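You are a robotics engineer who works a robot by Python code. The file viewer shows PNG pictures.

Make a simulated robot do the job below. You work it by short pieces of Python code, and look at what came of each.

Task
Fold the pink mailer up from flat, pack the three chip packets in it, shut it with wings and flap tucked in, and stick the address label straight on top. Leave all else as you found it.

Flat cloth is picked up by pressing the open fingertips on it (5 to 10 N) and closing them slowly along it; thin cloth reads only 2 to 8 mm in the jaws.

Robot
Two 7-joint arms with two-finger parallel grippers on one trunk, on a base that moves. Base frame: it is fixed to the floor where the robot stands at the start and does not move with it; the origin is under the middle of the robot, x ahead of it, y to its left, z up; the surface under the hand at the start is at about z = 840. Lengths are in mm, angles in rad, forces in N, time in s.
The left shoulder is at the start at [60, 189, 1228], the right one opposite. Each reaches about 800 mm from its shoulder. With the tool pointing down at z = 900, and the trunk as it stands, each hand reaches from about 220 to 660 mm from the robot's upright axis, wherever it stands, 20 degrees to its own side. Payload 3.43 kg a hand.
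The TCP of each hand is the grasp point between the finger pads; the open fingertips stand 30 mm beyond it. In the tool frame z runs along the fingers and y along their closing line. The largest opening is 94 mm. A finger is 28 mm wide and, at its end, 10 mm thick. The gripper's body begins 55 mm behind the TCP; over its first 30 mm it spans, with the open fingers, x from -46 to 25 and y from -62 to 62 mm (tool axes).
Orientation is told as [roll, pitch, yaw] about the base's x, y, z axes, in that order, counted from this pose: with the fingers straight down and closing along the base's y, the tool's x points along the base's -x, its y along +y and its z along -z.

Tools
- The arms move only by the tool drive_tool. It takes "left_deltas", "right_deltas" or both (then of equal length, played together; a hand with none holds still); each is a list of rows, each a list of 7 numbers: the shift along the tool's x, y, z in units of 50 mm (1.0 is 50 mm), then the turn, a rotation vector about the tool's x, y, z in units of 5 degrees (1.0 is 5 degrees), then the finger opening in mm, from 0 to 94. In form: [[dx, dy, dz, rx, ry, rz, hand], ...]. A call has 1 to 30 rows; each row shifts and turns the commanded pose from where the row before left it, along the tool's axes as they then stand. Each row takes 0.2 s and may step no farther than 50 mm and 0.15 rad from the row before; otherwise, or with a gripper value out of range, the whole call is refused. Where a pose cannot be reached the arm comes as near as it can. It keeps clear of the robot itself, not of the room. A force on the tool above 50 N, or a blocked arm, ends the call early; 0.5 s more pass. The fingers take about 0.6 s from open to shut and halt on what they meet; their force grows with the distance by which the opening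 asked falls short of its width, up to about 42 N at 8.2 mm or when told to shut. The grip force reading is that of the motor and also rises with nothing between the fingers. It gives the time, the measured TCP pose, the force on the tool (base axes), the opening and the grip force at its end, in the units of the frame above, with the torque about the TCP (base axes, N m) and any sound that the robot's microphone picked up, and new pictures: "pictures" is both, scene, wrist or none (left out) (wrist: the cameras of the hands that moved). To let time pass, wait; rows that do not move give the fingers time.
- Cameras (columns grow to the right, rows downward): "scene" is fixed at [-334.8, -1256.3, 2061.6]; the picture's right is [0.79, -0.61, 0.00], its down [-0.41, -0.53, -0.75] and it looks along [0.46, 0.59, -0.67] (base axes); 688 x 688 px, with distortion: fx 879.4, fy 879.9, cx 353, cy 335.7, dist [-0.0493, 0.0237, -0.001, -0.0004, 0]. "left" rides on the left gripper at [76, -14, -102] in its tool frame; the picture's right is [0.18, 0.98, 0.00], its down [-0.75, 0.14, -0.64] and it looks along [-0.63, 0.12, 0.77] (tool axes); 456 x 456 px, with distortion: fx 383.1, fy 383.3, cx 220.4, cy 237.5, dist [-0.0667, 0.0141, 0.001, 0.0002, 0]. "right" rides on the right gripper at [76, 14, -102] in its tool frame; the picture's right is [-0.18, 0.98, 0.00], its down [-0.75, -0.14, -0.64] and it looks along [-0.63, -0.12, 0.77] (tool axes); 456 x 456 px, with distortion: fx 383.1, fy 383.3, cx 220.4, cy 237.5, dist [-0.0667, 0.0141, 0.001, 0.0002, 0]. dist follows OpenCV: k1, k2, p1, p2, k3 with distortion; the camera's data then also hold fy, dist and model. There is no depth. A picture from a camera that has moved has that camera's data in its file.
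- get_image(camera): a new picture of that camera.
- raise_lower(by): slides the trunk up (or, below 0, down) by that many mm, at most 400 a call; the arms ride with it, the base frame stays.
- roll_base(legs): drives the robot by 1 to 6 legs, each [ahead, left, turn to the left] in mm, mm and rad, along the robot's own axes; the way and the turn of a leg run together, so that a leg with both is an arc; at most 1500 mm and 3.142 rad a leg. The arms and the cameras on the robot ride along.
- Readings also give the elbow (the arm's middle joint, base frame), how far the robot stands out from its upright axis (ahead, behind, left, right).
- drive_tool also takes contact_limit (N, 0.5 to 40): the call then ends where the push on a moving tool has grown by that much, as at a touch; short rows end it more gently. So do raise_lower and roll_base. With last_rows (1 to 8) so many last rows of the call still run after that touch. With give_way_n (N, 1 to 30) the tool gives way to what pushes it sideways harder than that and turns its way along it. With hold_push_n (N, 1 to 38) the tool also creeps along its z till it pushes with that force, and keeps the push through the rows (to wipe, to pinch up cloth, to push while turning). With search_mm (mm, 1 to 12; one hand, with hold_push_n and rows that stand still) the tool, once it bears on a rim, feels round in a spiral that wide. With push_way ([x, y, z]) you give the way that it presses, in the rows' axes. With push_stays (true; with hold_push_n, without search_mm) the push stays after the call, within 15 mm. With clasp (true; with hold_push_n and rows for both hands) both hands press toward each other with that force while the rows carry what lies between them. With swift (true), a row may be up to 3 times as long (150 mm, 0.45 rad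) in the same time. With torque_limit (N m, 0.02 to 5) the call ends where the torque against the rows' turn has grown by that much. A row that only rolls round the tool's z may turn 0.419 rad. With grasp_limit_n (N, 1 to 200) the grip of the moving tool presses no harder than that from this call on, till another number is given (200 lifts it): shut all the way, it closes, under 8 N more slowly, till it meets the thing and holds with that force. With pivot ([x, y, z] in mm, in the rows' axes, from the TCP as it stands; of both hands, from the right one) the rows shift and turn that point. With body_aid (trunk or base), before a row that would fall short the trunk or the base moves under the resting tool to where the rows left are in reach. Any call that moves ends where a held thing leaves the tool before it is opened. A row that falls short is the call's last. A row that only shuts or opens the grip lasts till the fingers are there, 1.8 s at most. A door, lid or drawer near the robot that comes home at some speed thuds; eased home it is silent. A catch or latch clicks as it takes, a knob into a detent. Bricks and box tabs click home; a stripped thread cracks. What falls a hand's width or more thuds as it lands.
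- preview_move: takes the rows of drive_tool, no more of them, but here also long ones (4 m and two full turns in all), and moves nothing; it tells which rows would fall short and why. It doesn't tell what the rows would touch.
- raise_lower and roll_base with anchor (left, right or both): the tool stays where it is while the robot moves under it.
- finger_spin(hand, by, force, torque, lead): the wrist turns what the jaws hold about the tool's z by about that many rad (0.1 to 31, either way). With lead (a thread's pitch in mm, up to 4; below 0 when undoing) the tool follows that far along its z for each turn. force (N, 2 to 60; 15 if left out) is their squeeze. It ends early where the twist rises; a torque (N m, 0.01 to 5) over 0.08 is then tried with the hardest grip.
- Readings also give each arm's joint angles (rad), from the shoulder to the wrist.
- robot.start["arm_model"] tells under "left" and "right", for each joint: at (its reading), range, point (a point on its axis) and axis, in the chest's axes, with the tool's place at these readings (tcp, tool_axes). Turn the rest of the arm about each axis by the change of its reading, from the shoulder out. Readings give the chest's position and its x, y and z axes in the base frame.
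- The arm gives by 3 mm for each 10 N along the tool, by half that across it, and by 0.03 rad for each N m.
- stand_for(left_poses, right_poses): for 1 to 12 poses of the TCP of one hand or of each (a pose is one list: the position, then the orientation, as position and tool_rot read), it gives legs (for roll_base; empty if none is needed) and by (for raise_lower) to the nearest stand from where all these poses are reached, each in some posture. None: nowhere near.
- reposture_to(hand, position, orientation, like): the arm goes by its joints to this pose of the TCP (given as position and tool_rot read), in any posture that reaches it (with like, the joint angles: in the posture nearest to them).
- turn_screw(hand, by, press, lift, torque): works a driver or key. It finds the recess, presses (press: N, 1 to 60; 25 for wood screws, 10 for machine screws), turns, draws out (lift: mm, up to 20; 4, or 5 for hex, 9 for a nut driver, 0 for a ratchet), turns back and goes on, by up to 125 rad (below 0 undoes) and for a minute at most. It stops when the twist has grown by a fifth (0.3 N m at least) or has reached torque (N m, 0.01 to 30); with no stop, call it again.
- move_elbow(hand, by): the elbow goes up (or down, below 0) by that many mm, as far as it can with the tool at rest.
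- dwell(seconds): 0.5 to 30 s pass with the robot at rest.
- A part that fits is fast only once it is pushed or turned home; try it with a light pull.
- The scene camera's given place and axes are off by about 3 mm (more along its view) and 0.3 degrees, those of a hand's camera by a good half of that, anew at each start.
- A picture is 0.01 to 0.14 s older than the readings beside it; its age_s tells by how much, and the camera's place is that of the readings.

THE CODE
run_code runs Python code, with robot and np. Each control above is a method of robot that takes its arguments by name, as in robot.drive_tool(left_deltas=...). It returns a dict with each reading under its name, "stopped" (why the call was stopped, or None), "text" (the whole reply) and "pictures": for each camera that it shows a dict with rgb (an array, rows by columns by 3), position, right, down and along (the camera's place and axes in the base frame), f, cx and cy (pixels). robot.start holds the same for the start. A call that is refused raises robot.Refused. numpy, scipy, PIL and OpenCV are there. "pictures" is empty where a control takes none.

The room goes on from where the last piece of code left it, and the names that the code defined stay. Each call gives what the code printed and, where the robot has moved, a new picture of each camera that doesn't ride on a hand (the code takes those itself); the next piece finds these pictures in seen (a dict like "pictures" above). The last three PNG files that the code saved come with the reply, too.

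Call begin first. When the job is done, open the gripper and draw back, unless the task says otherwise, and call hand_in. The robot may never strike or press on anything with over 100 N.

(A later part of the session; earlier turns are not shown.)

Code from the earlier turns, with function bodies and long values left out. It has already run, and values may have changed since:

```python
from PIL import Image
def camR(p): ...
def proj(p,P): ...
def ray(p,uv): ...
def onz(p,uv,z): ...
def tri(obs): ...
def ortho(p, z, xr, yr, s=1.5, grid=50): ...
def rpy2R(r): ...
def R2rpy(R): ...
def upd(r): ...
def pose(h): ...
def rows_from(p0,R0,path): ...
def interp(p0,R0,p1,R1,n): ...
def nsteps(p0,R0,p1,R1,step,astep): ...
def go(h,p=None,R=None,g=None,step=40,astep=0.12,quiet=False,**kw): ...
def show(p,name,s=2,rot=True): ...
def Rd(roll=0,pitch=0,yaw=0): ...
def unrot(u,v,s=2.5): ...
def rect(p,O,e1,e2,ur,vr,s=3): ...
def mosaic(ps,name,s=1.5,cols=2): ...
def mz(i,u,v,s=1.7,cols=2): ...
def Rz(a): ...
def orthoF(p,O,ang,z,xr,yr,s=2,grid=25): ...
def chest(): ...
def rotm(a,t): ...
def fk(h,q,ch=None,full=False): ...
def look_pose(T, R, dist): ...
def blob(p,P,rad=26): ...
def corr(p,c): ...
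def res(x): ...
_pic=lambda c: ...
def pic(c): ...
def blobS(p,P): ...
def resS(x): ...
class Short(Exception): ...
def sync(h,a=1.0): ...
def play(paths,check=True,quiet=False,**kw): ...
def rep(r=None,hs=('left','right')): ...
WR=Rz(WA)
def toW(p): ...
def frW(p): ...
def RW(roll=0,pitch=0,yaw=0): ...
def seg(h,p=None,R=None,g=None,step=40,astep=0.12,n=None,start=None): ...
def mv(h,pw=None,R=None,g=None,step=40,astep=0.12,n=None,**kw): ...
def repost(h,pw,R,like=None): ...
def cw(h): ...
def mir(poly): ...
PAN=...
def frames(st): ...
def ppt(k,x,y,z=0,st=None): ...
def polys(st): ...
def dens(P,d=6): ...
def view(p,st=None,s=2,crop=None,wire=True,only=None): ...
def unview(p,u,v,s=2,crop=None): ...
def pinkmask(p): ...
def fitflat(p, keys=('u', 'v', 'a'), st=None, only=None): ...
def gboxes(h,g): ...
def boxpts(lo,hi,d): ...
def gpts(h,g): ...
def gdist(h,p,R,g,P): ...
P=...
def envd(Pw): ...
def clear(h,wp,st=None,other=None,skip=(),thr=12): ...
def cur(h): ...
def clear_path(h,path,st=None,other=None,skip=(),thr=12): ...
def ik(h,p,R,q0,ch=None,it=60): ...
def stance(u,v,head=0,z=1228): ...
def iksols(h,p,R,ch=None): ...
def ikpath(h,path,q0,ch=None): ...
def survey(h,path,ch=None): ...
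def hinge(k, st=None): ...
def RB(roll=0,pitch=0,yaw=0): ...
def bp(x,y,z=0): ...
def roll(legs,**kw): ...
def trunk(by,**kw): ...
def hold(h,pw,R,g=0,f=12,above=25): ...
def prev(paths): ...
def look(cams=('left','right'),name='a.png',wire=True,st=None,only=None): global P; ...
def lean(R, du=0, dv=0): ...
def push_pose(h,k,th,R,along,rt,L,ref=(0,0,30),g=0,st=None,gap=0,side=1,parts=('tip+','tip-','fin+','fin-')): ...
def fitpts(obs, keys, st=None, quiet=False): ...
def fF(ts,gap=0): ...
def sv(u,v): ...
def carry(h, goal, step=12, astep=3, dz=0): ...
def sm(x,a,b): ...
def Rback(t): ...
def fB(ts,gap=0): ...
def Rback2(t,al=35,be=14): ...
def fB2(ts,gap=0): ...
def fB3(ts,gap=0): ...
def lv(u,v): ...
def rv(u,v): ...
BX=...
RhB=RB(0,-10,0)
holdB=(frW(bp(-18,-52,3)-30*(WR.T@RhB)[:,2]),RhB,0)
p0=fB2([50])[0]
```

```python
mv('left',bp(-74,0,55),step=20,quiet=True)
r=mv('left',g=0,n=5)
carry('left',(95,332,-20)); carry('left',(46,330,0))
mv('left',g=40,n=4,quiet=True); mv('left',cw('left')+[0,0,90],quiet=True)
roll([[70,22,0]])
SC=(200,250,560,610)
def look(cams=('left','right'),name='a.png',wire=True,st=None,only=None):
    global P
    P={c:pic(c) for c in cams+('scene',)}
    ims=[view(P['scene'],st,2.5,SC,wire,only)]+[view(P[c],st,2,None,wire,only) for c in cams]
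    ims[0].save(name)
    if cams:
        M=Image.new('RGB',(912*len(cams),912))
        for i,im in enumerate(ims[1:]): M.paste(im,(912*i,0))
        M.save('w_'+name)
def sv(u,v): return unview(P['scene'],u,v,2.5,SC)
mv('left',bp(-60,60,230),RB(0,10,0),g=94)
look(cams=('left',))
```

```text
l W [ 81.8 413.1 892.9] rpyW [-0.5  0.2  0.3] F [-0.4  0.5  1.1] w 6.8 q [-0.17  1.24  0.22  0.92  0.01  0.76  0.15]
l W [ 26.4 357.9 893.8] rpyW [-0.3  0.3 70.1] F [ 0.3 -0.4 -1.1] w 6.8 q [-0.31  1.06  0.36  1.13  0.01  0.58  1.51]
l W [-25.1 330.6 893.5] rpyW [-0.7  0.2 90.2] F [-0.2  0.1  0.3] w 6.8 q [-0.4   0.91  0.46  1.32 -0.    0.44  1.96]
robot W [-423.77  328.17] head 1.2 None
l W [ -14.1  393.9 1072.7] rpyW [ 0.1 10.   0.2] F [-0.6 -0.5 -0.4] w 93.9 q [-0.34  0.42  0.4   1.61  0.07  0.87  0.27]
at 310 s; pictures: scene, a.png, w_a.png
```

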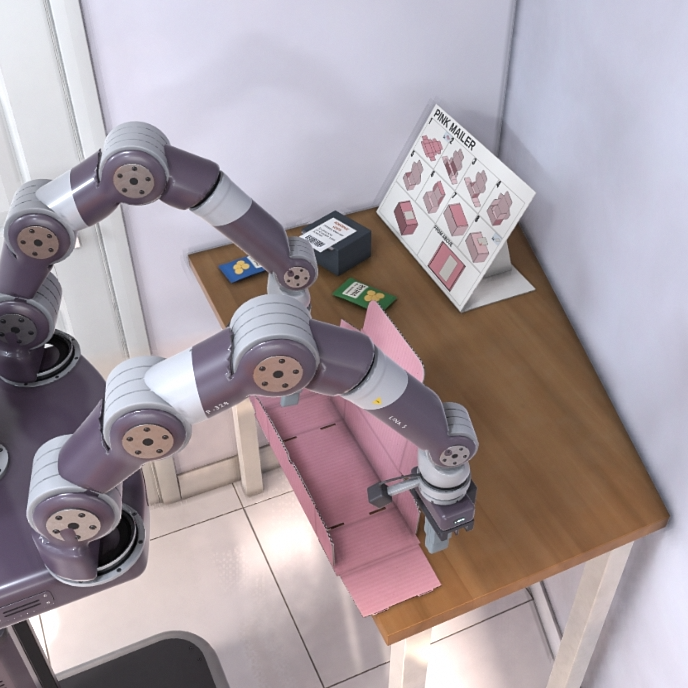

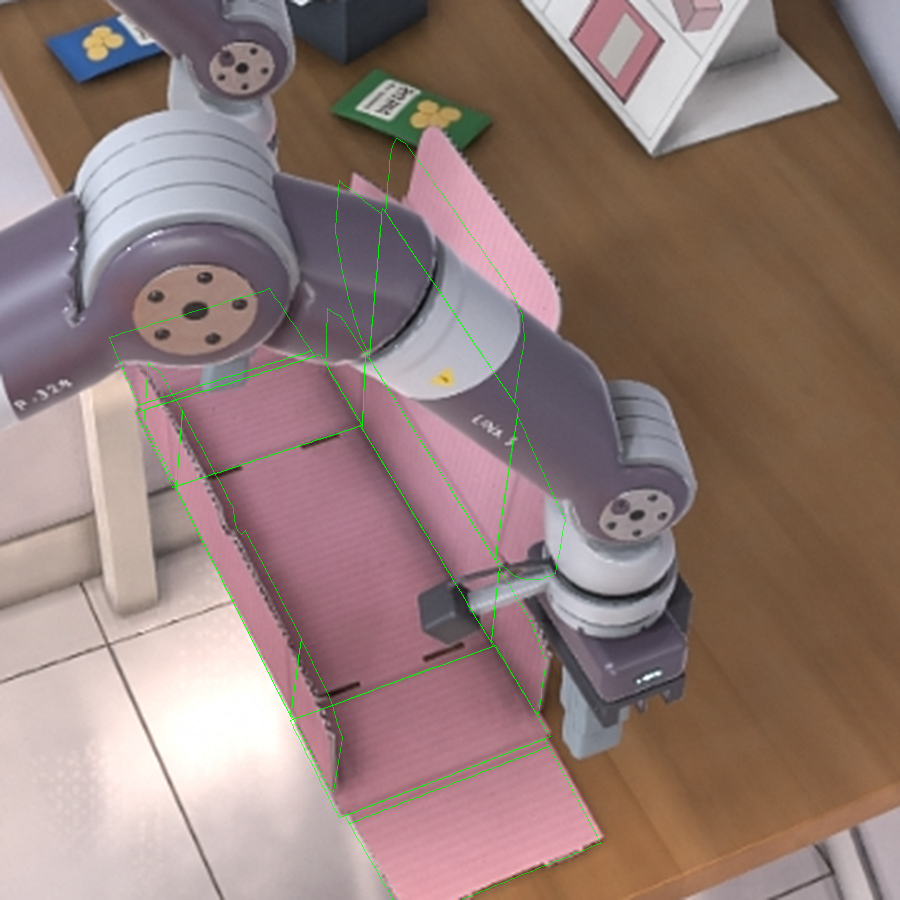

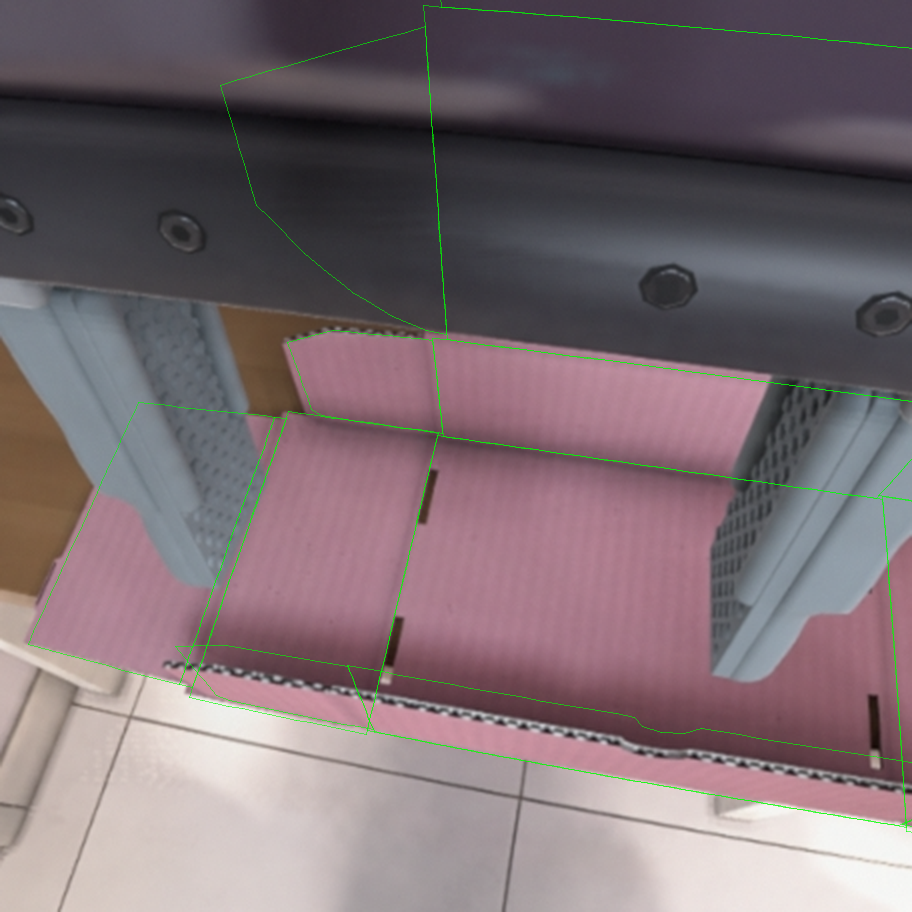

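```python
BX=fitpts([(P['left'],lv(428,497),'base',39,107),(P['left'],lv(393,650),'base',-39,107),(P['left'],lv(874,731),'base',-39,-107),(P['left'],lv(622,741),'F',-154.5,11),(P['left'],lv(690,754),'F',-154.5,-11),(P['left'],lv(165,663),'eFL',-138,179.5),(P['left'],lv(285,343),'eBL',138,179.5),(P['left'],lv(330,327),'eBL',151,155),
 (P['scene'],sv(354,174),'wL',267,173.5),(P['scene'],sv(429,128),'flap',366,92),(P['scene'],sv(558,296),'flap',366,-92),(P['scene'],sv(444,652),'base',39,-107),(P['scene'],sv(320,441),'base',39,107)],['u','v','a','F','B','lid','flap'])
def frame_z(tz,txhint):
    tz=np.array(tz,float); tz/=np.linalg.norm(tz); tx=np.array(txhint,float); tx-=tz*(tx@tz); tx/=np.linalg.norm(tx)
    return WR@Rz(BX['a'])@np.c_[tx,np.cross(tz,tx),tz]
for k in('eFL','eBL','eFR','eBR'): print(k,hinge(k))
```

```text
{'u': 47.1, 'v': 333.2, 'a': 0.1, 'F': 90.7, 'B': 88.2, 'lid': -8.5, 'flap': -1.7} res [ 0.1  0.5  0.4  0.3 -2.6 -0.  -0.7 -0.2 -0.7  0.5  2.2  0.2  1.7  2.   1.7 -0.1  0.2  0.2  0.4  0.3  0.1  3.  -0.6  0.7 -0.1  0.5]
eFL (array([-28.44, 442.6 , 768.51]), array([-0.01, -0.  , -1.  ]), array([-0.,  1.,  0.]), array([ 1.  ,  0.  , -0.01]))
eBL (array([119.1 , 442.86, 768.54]), array([0.03, 0.  , 1.  ]), array([-0.,  1.,  0.]), array([-1.  , -0.  ,  0.03]))
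eFR (array([-28.06, 223.6 , 768.51]), array([0.01, 0.  , 1.  ]), array([ 0., -1.,  0.]), array([ 1.  ,  0.  , -0.01]))
eBR (array([119.48, 223.86, 768.54]), array([-0.03, -0.  , -1.  ]), array([ 0., -1.,  0.]), array([-1.  , -0.  ,  0.03]))
at 310 s; pictures: none, as the robot has not moved
```

```python
def ear_path(h,k,ts,R,zc,rt=52,gap=0,st=None):
    sx=1 if k[1]=='B' else -1
    out=[]
    for t in ts:
        Rr=R(t) if callable(R) else R
        out.append(push_pose(h,k,t,Rr,sx*(74.5+zc)*PAN[k][2][0],rt,70,(0,0,30),gap=gap,st=st))
    return out
ts=list(range(-15,141,5))
pinR=(frW(bp(-75,-60,55)),RB(0,0,90),7)
REF=RB(0,0,0)
pa=ear_path('left','eFL',ts,REF,14,rt=48); print(toW(pa[0][0]),toW(pa[-1][0]))
print(clear_path('left',pa,[dict(BX,eFL=max(t,0)) for t in ts],pinR))
REBL=frame_z([0.22,-0.62,-0.76],[-1,0,0])
pb=ear_path('left','eBL',ts,REBL,24,rt=48); print(toW(pb[0][0]),toW(pb[-1][0]))
print(clear_path('left',pb,[dict(BX,eFL=92,eBL=max(t,0)) for t in ts],pinR))
survey('left',pa); survey('left',pb); survey('right',[pinR])
```

```text
[-58.49 483.92 887.37] [ 20.94 420.55 886.43]
{'eFL': (1.5, 3, 'fin-')}
[166.82 497.39 888.06] [ 72.95 434.47 891.01]
{'wL': (0.0, 0, 'body'), 'eBL': (1.5, 6, 'fin-'), 'eFL': (7.6, 27, 'fin-')}
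  start [-0.14  0.73  0.55  1.83 -0.01  0.03  0.13] end [-0.27  0.94  0.32  1.59 -0.    0.29  0.26] err 0.0 min|q6| 0.03 margin 0.66 (j6)
  start [-0.14  0.82  0.39  1.94  1.14 -0.   -1.02] end [-0.27  0.94  0.32  1.59 -0.    0.29  0.26] err 0.7 min|q6| 0.00 margin 0.24 (j3)
  start [-0.14  0.82  0.39  1.93 -0.94  0.    1.06] end [-0.27  0.94  0.32  1.59 -0.    0.29  0.26] err 0.5 min|q6| 0.00 margin 0.24 (j3)
  start [-0.14  0.82  0.39  1.94  0.67 -0.   -0.55] end [-0.27  0.94  0.32  1.59 -0.    0.29  0.26] err 0.5 min|q6| 0.00 margin 0.24 (j3)
  start [-0.14  0.82  0.39  1.93 -0.52  0.    0.64] end [-0.27  0.94  0.32  1.59 -0.    0.29  0.26] err 0.2 min|q6| 0.00 margin 0.24 (j3)
  start [ 0.19  1.33  0.18  1.01  1.06  0.84 -0.95] end [ 0.08  0.81  0.88  1.09  1.38  0.7  -1.27] err 0.0 min|q6| 0.70 margin 0.12 (j6)
  start [ 0.19  1.36  0.11  1.06 -2.08 -0.84  2.18] end [ 0.08  1.12  0.21  1.59 -1.58 -0.69  1.64] err 0.0 min|q6| 0.69 margin 0.56 (j3)
  start [-0.35  0.81  0.4   1.76 -0.    0.18 -1.2 ] end [-0.35  0.81  0.4   1.76 -0.    0.18 -1.2 ] err 0.0 min|q6| 0.18 margin 0.78 (j6)
at 310 s; pictures: none, as the robot has not moved
```

```python
def ear_path(h,k,ts,R,zc,gap=0,st=None,r0=60,r1=48):
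    sx=1 if k[1]=='B' else -1
    return [push_pose(h,k,t,R(t) if callable(R) else R,sx*(74.5+zc)*PAN[k][2][0],r0+(r1-r0)*sm(t,30,100),70,(0,0,30),gap=gap,st=st) for t in ts]
ts=list(range(-10,141,5))
REBL=frame_z([0.2,-0.63,-0.75],[-1,0,0]); REFL=frame_z([0.05,-0.5,-0.86],[-1,0,0])
pb=ear_path('left','eBL',ts,REBL,22); print(toW(pb[0][0]),toW(pb[-1][0]))
print(clear_path('left',pb,[dict(BX,eBL=max(t,0)) for t in ts],pinR))
pa=ear_path('left','eFL',ts,REFL,20); print(toW(pa[0][0]),toW(pa[-1][0]))
print(clear_path('left',pa,[dict(BX,eBL=92,eFL=max(t,0)) for t in ts],pinR))
mv('left',[40,600,1050],RW(0,0,0),g=0,quiet=True)
mv('right',[0,130,1040],RW(0,0,45),quiet=True)
mv('right',bp(-75,-60,135),RB(0,0,90),g=36)
look(cams=('right',))
```

```text
[153.67 516.11 886.31] [ 73.4  434.92 888.84]
{'eBL': (1.4, 2, 'fin-')}
[-56.16 513.74 889.22] [ 15.86 432.56 888.37]
{'eFL': (1.5, 2, 'tip+')}
r W [-28.4 272.7 979. ] rpyW [ 0.1  0.5 90.1] F [-0.1 -0.5 -0.4] w 35.9 q [-0.36  0.56  0.39  1.85 -0.02  0.34 -1.17]
at 316 s; pictures: scene, a.png, w_a.png
```

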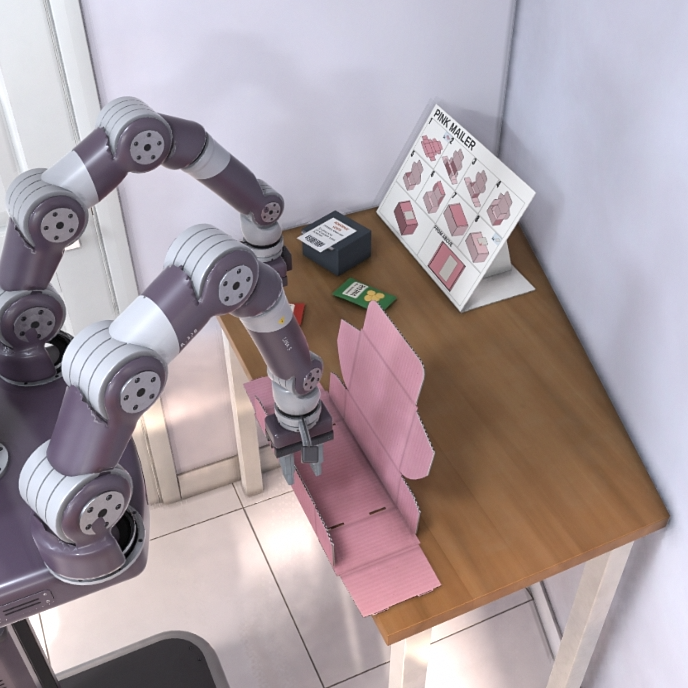

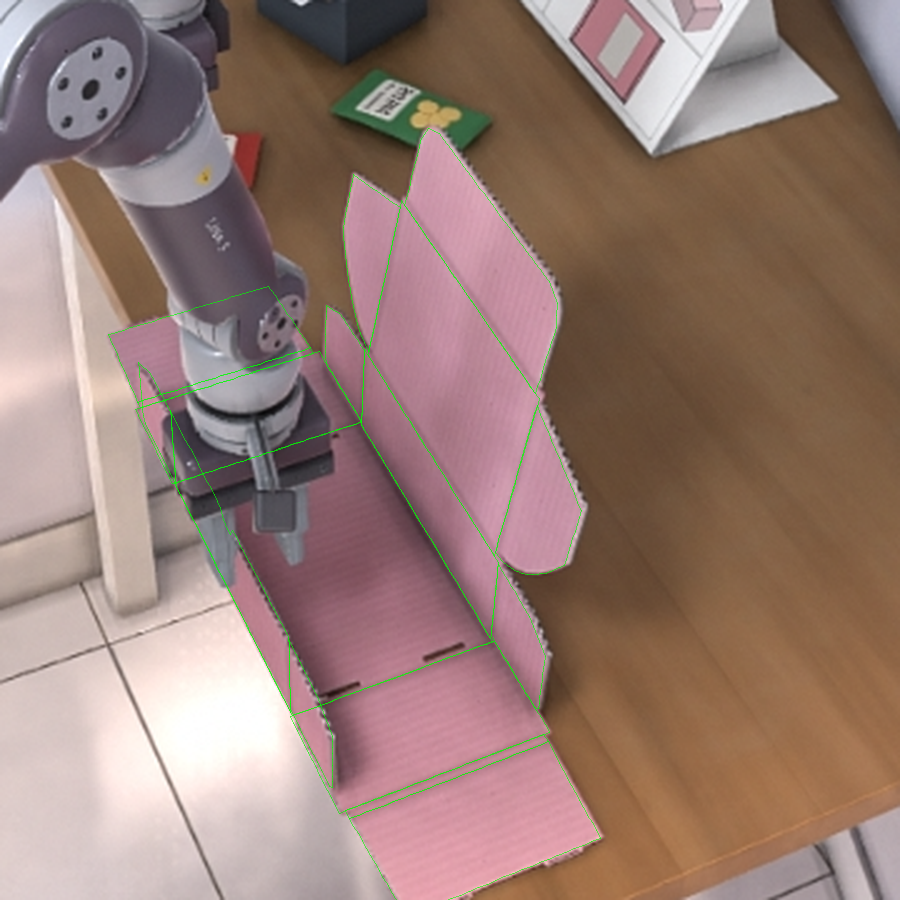

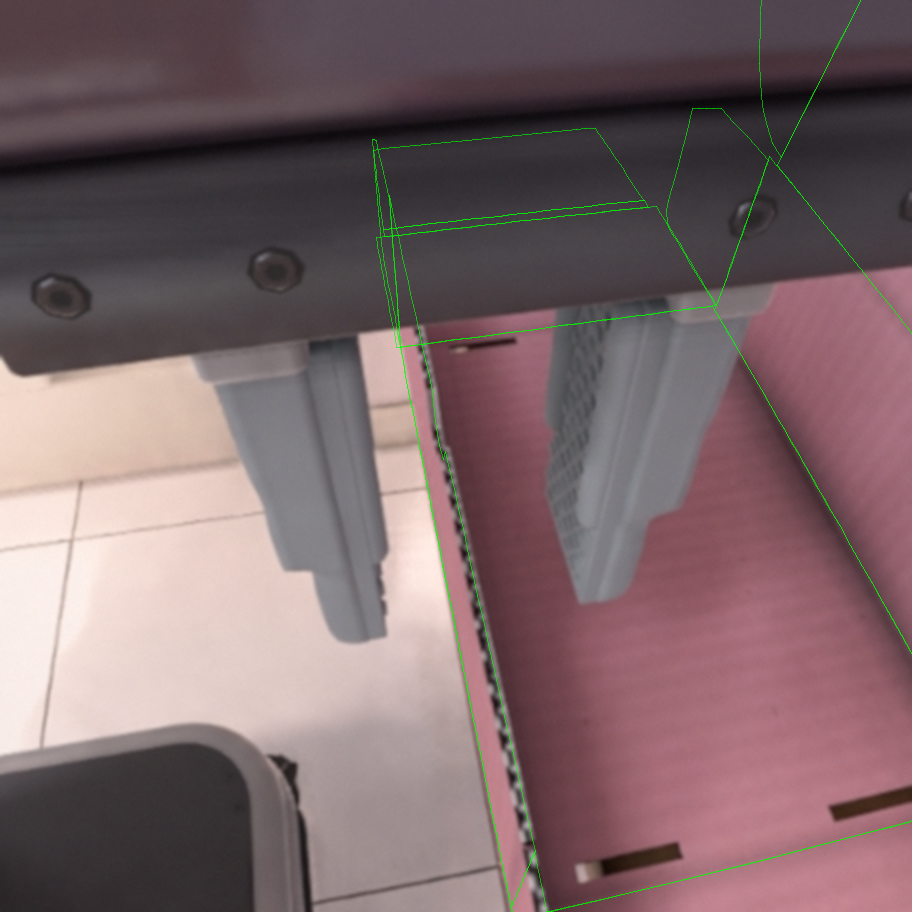

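```python
mv('right',bp(-75,-60,55),step=20,quiet=True); mv('right',g=0,n=5)
s0=toW(pb[0][0])
pa_=seg('left',frW(s0+[0,70,70]),REBL); pa2=seg('left',pb[0][0],REBL,start=pa_[-1],step=20)
print(clear_path('left',pa_+pa2))
prev({'left':pa_+pa2+pb[::3]})
```

```text
r W [-26.8 272.4 896.2] rpyW [ 0.1  0.5 90.3] F [-0.5  0.1  3.6] w 7.0 q [-0.36  0.78  0.46  1.72 -0.04  0.18 -1.17]
{}
left hand would fall short: row 7 (row 7: joint 6 at its end (1 is at the shoulder); short by 10.0 mm and 0.052 rad; another posture of the arm reaches the last pose; with body_aid the robot looks for a place from which the rows are in reach)
at 319 s; pictures: scene
```

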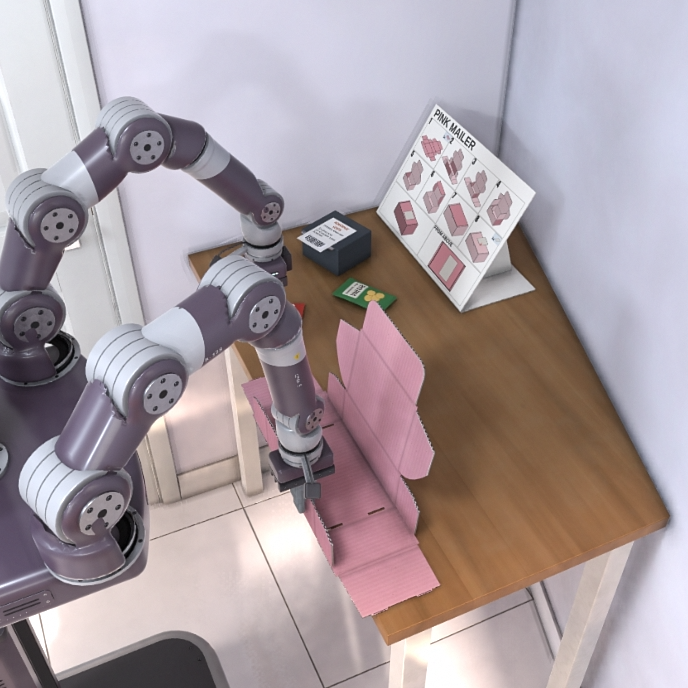

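```python
mv('right',cw('right')+[0,0,1.2],n=2)
def via(h,pts,step=30,astep=0.12,start=None):
    out=[]; s=start or cur(h)
    for w in pts:
        w=list(w)+[None]*(3-len(w))
        o=seg(h,None if w[0] is None else frW(w[0]),w[1],w[2],step,astep,start=s); out+=o; s=o[-1]
    return out
pa_=via('left',[([70,580,930],REBL),(s0+[0,45,10],),(s0,)])
print(clear_path('left',pa_))
prev({'left':pa_+pb[::3]})
```

```text
r W [-27.7 272.4 898.4] rpyW [ 0.1  0.5 90.3] F [ 0.  -0.2  0.2] w 7.0 q [-0.36  0.78  0.46  1.72 -0.04  0.19 -1.17]
{}
every row is in reach
at 320 s; pictures: scene
```

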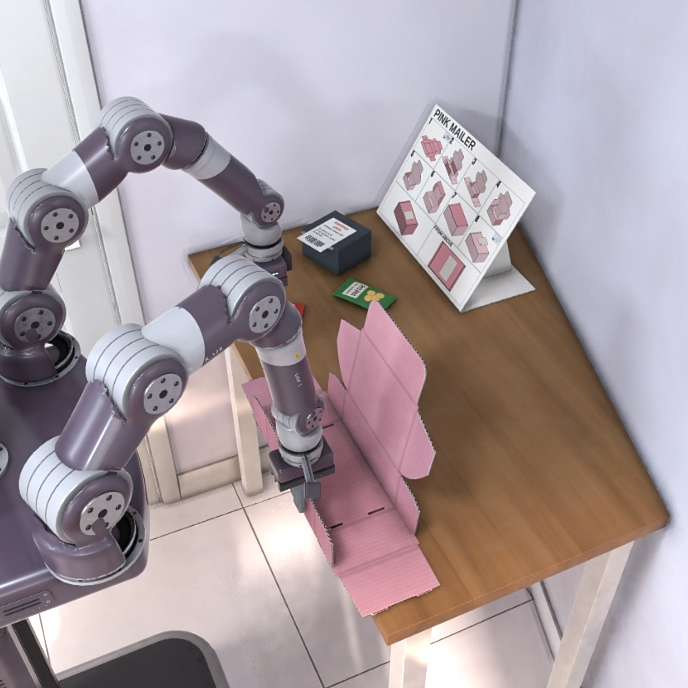

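```python
play({'left':pa_})
play({'left':ear_path('left','eBL',list(range(-5,91,5))+[90]*3,REBL,22)}); rep(None,('right',))
BX['eBL']=90; look()
```

```text
l W [155.3 517.9 887.4] rpyW [-40.6  -8.9   7.7] F [-0.5 -0.  -0.3] w 0.0 q [ 0.24  1.3   0.27  0.96  1.03  0.89 -0.97]
l W [ 67.9 472.9 889.5] rpyW [-40.6  -9.    7.7] F [1.2 0.3 0.4] w 0.0 q [ 0.18  0.96  0.59  1.3   1.36  0.74 -1.38]
r W [-27.5 271.9 898.3] rpyW [ 0.1  0.2 90.1] F [-0.6 -0.8  0. ] w 7.0 q [-0.35  0.79  0.46  1.71 -0.02  0.18 -1.19]
at 328 s; pictures: scene, a.png, w_a.png
```

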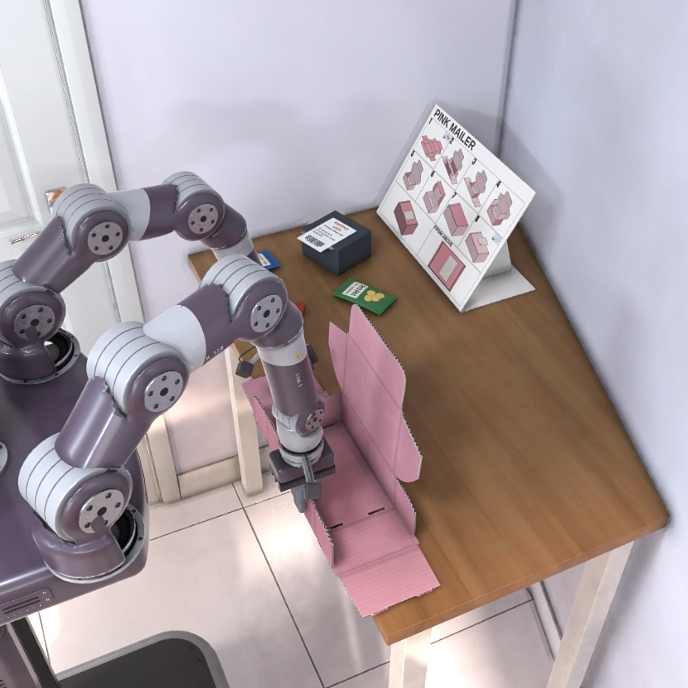

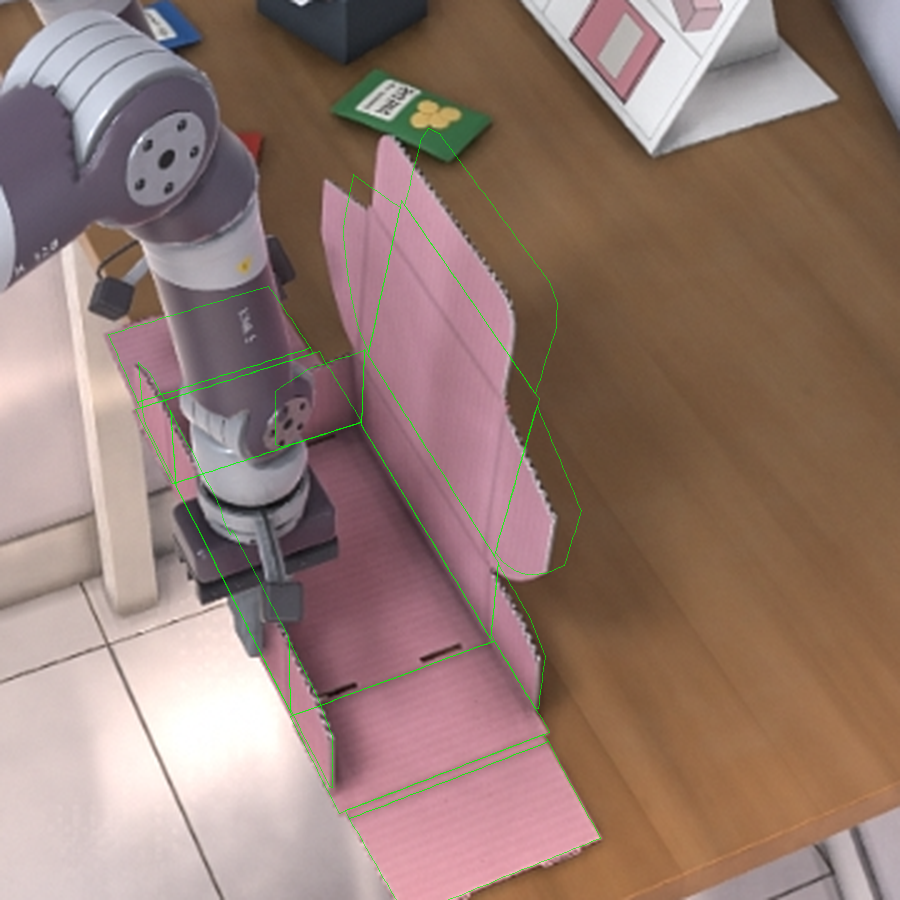

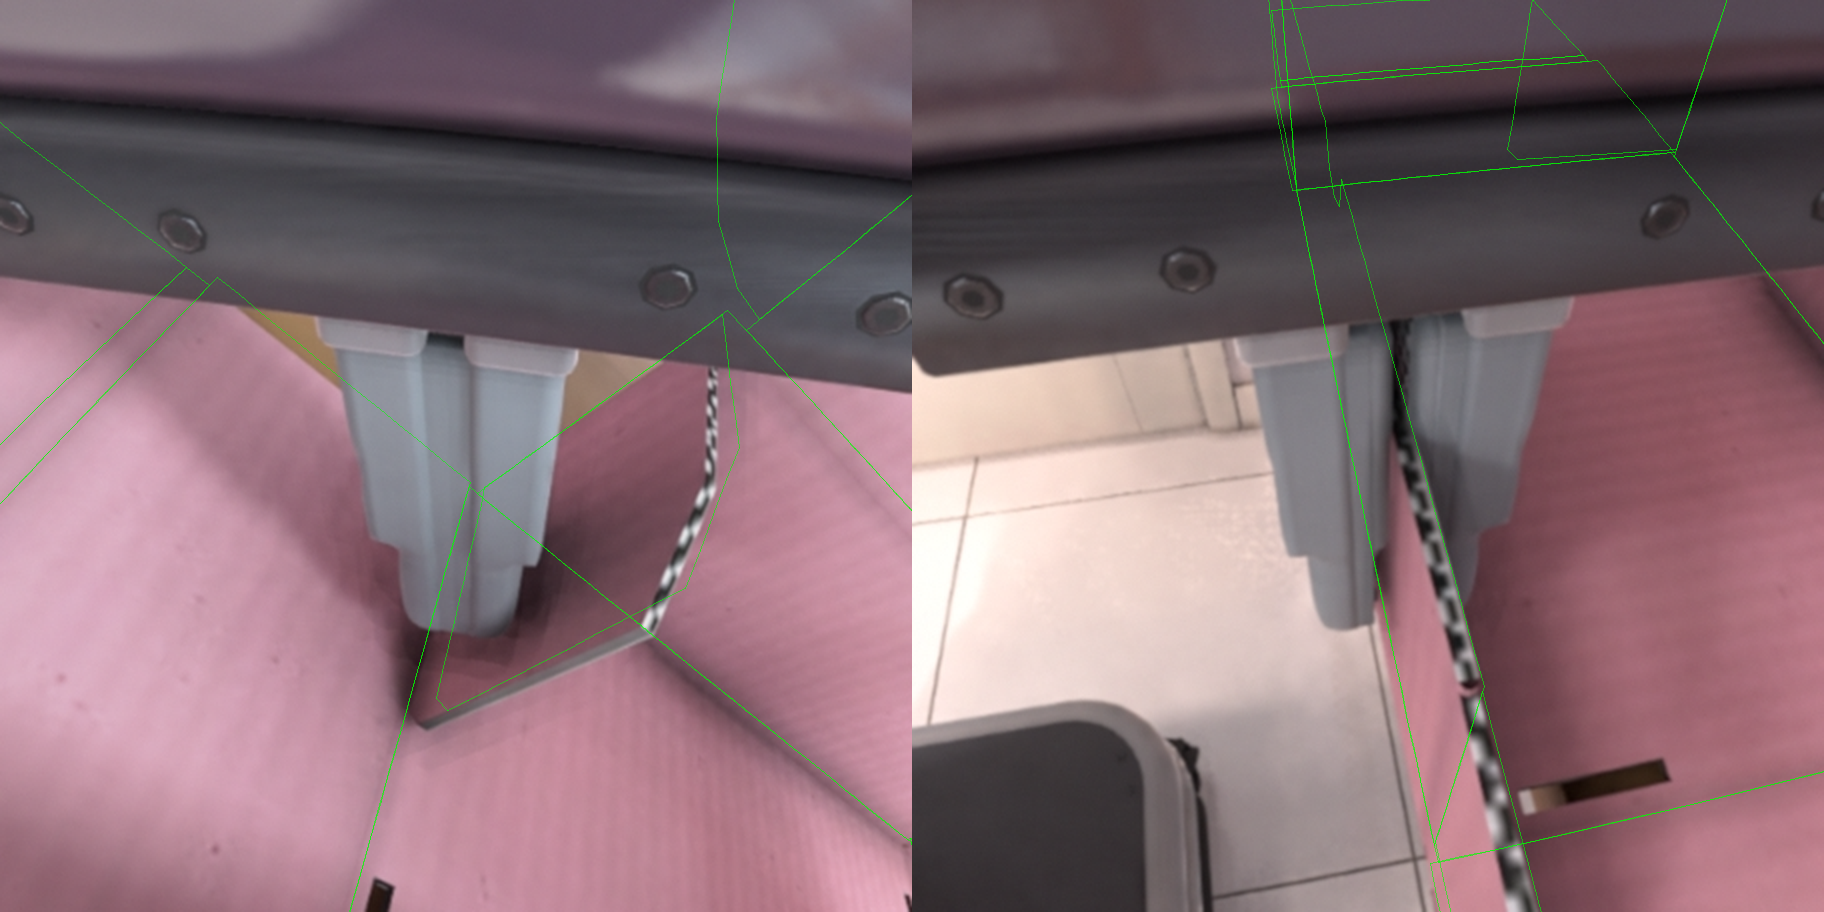

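```python
play({'left':ear_path('left','eBL',list(range(94,138,4))+[137]*5,REBL,22)})
look(cams=('left',),name='b.png',st=dict(BX,eBL=137))
play({'left':ear_path('left','eBL',list(range(132,66,-6)),REBL,22)})
mv('left',cw('left')+[-20,25,50],quiet=True)
look(cams=('left',))
```

```text
l W [ 72.5 437.7 888.8] rpyW [-40.6  -8.9   7.8] F [-1.2  1.9 -0.2] w 0.0 q [ 0.1   0.95  0.61  1.29  1.44  0.71 -1.37]
l W [ 70.9 492.1 887.6] rpyW [-40.7  -8.9   7.7] F [0.1 0.1 0.5] w 0.0 q [ 0.23  0.98  0.58  1.27  1.29  0.76 -1.35]
at 335 s; pictures: scene, w_b.png, a.png, w_a.png
```

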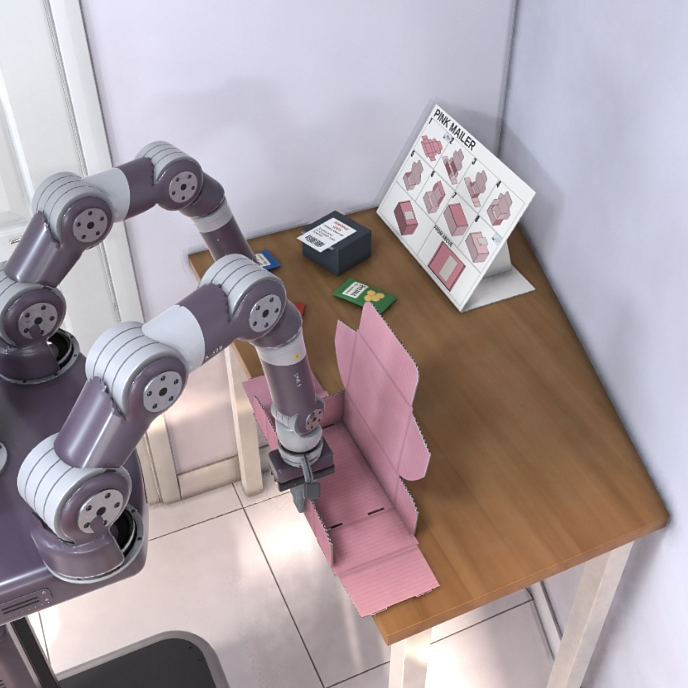

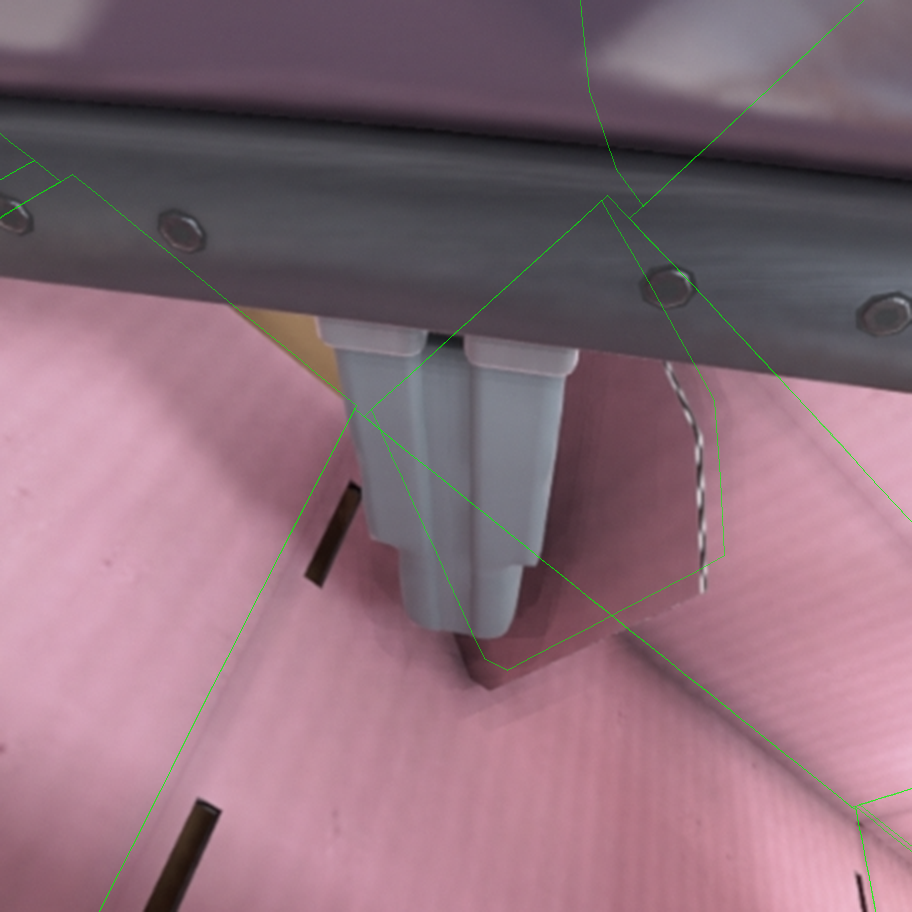

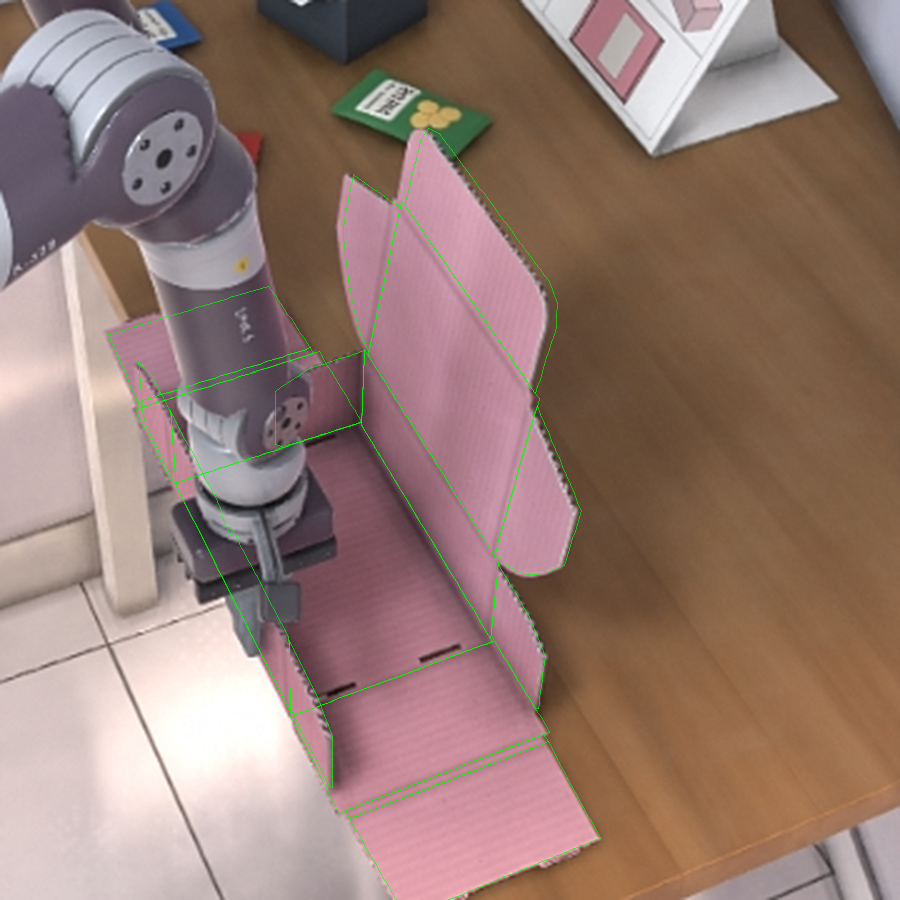

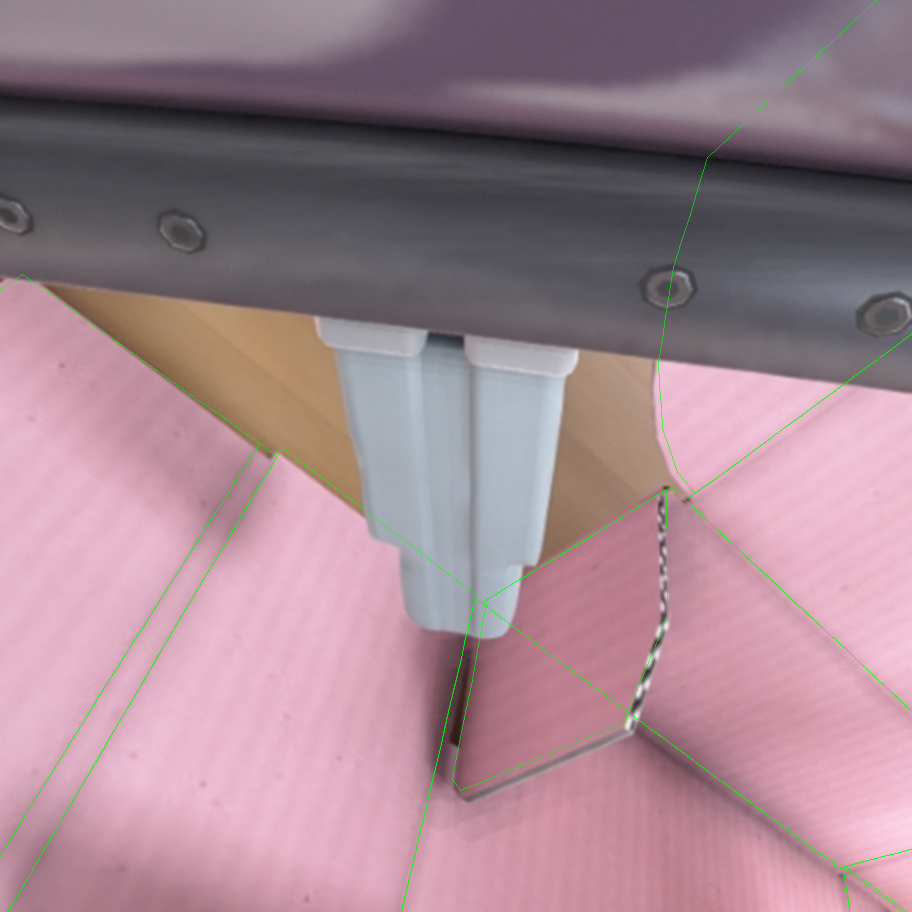

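```python
BX.update(eBL=91,B=89,lid=-7,u=46.3)
pa=ear_path('left','eFL',list(range(-12,138,5))+[137]*4,REFL,20); s0=toW(pa[0][0])
ap=via('left',[([20,590,940],REFL),(s0+[0,60,20],),(s0,)]); print(clear_path('left',ap))
play({'left':ap})
play({'left':pa})
play({'left':ear_path('left','eFL',list(range(132,66,-6)),REFL,20)})
mv('left',cw('left')+[0,25,70],quiet=True)
BX['eFL']=91
look(cams=('left',))
```

```text
{}
l W [-59.6 511.3 892.3] rpyW [-30.1  -2.3   1.4] F [-0.5  0.3  0.1] w 0.0 q [ 0.29  0.66  0.85  1.56  1.25  0.55 -1.52]
l W [ 16.4 434.8 889.3] rpyW [-29.9  -2.2   1.4] F [ 0.6  2.1 -1. ] w 0.0 q [ 0.02  0.81  0.69  1.41  1.23  0.56 -1.2 ]
l W [ 15.8 487.8 888.9] rpyW [-30.1  -2.3   1.4] F [ 0.7 -0.4  0.4] w 0.0 q [ 0.16  0.83  0.66  1.4   1.1   0.6  -1.2 ]
at 348 s; pictures: scene, a.png, w_a.png
```

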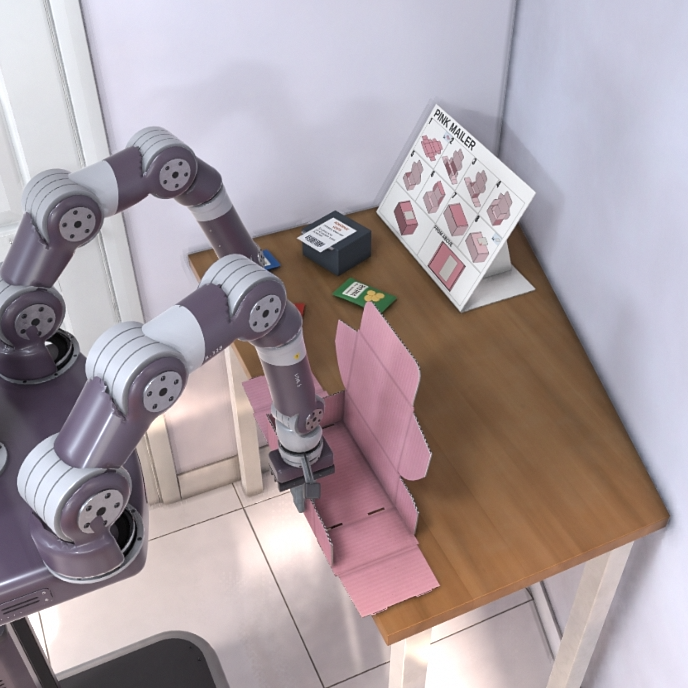

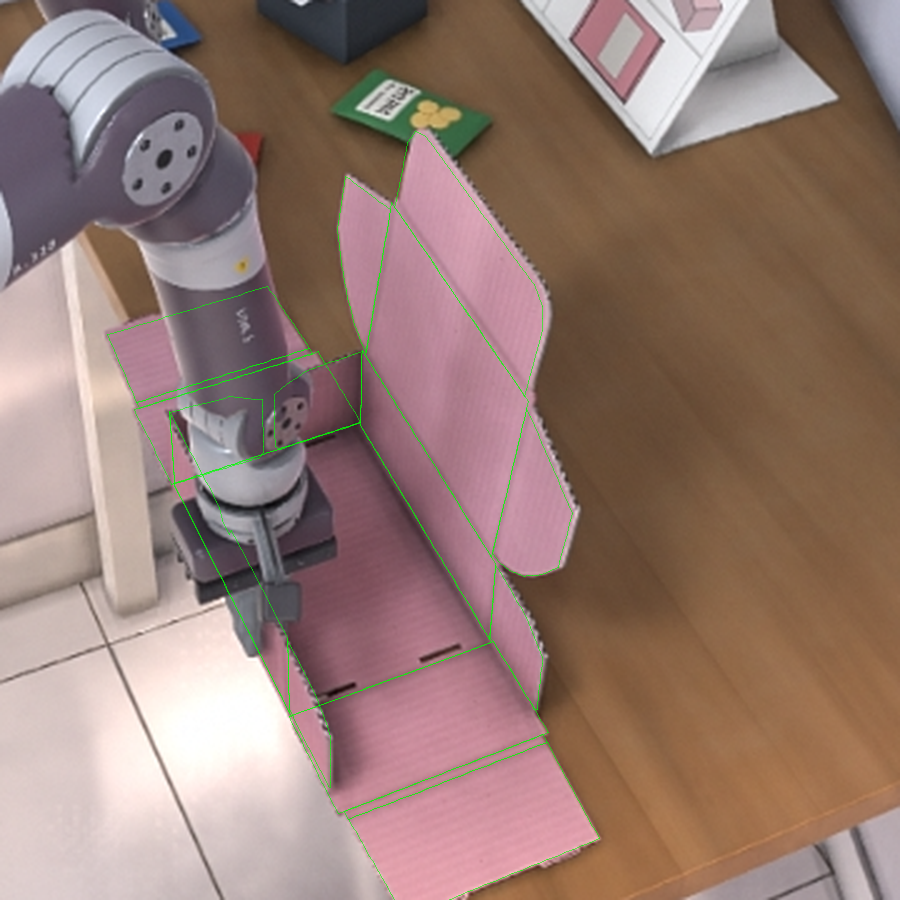

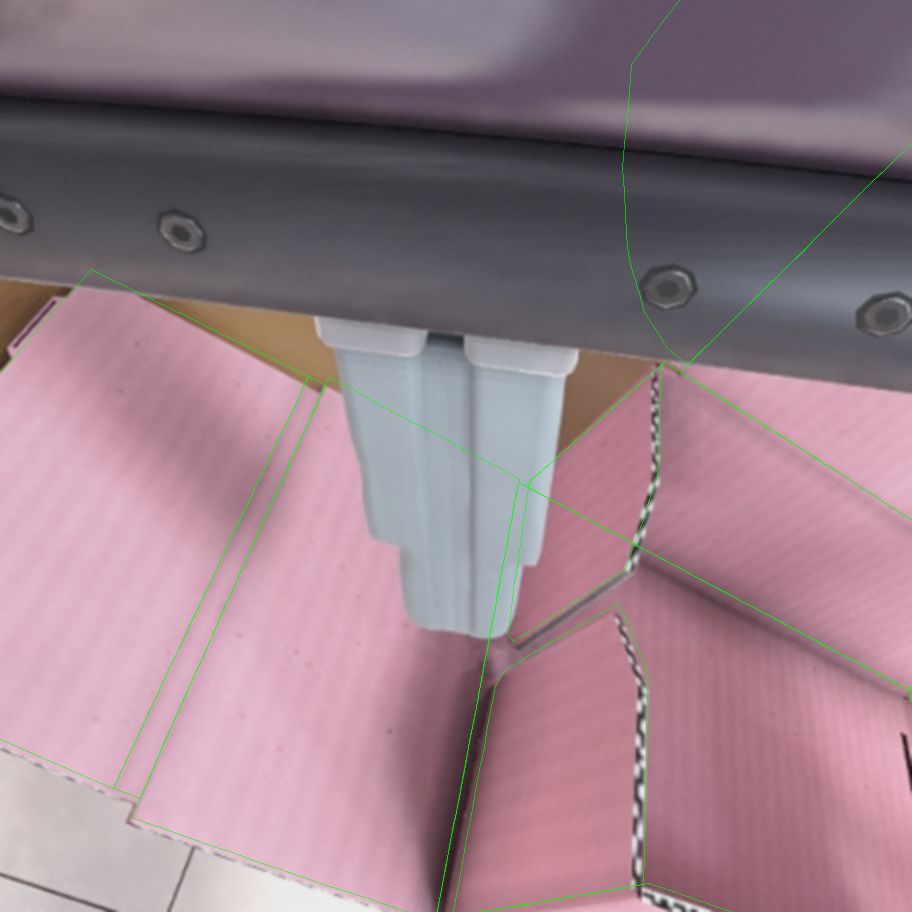

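```python
mv('left',[50,570,1000],quiet=True); mv('left',[50,570,1000],RW(0,0,-20),quiet=True)
mv('right',g=36,n=4,quiet=True); mv('right',cw('right')+[0,0,85],quiet=True)
play({'right':via('right',[([0,130,1020],),([50,90,1000],RW(0,0,0),0)])})
play({'left':via('left',[([10,500,1000],RB(0,0,-90),36),(bp(-75,52,135),)])})
look(cams=('left',))
```

```text
r W [  50.5   88.8 1001.8] rpyW [ 0.2  0.2 -0.2] F [ 0.2 -1.  -0.3] w 0.2 q [ 0.15  0.64  0.32  1.64  0.    0.55 -0.13]
l W [-29.8 384.1 979. ] rpyW [  0.1  -0.1 -89.8] F [ 0.5 -0.1  0.5] w 36.3 q [-0.4   0.48  0.56  1.71  0.    0.39 -1.19]
at 362 s; pictures: scene, a.png, w_a.png
```

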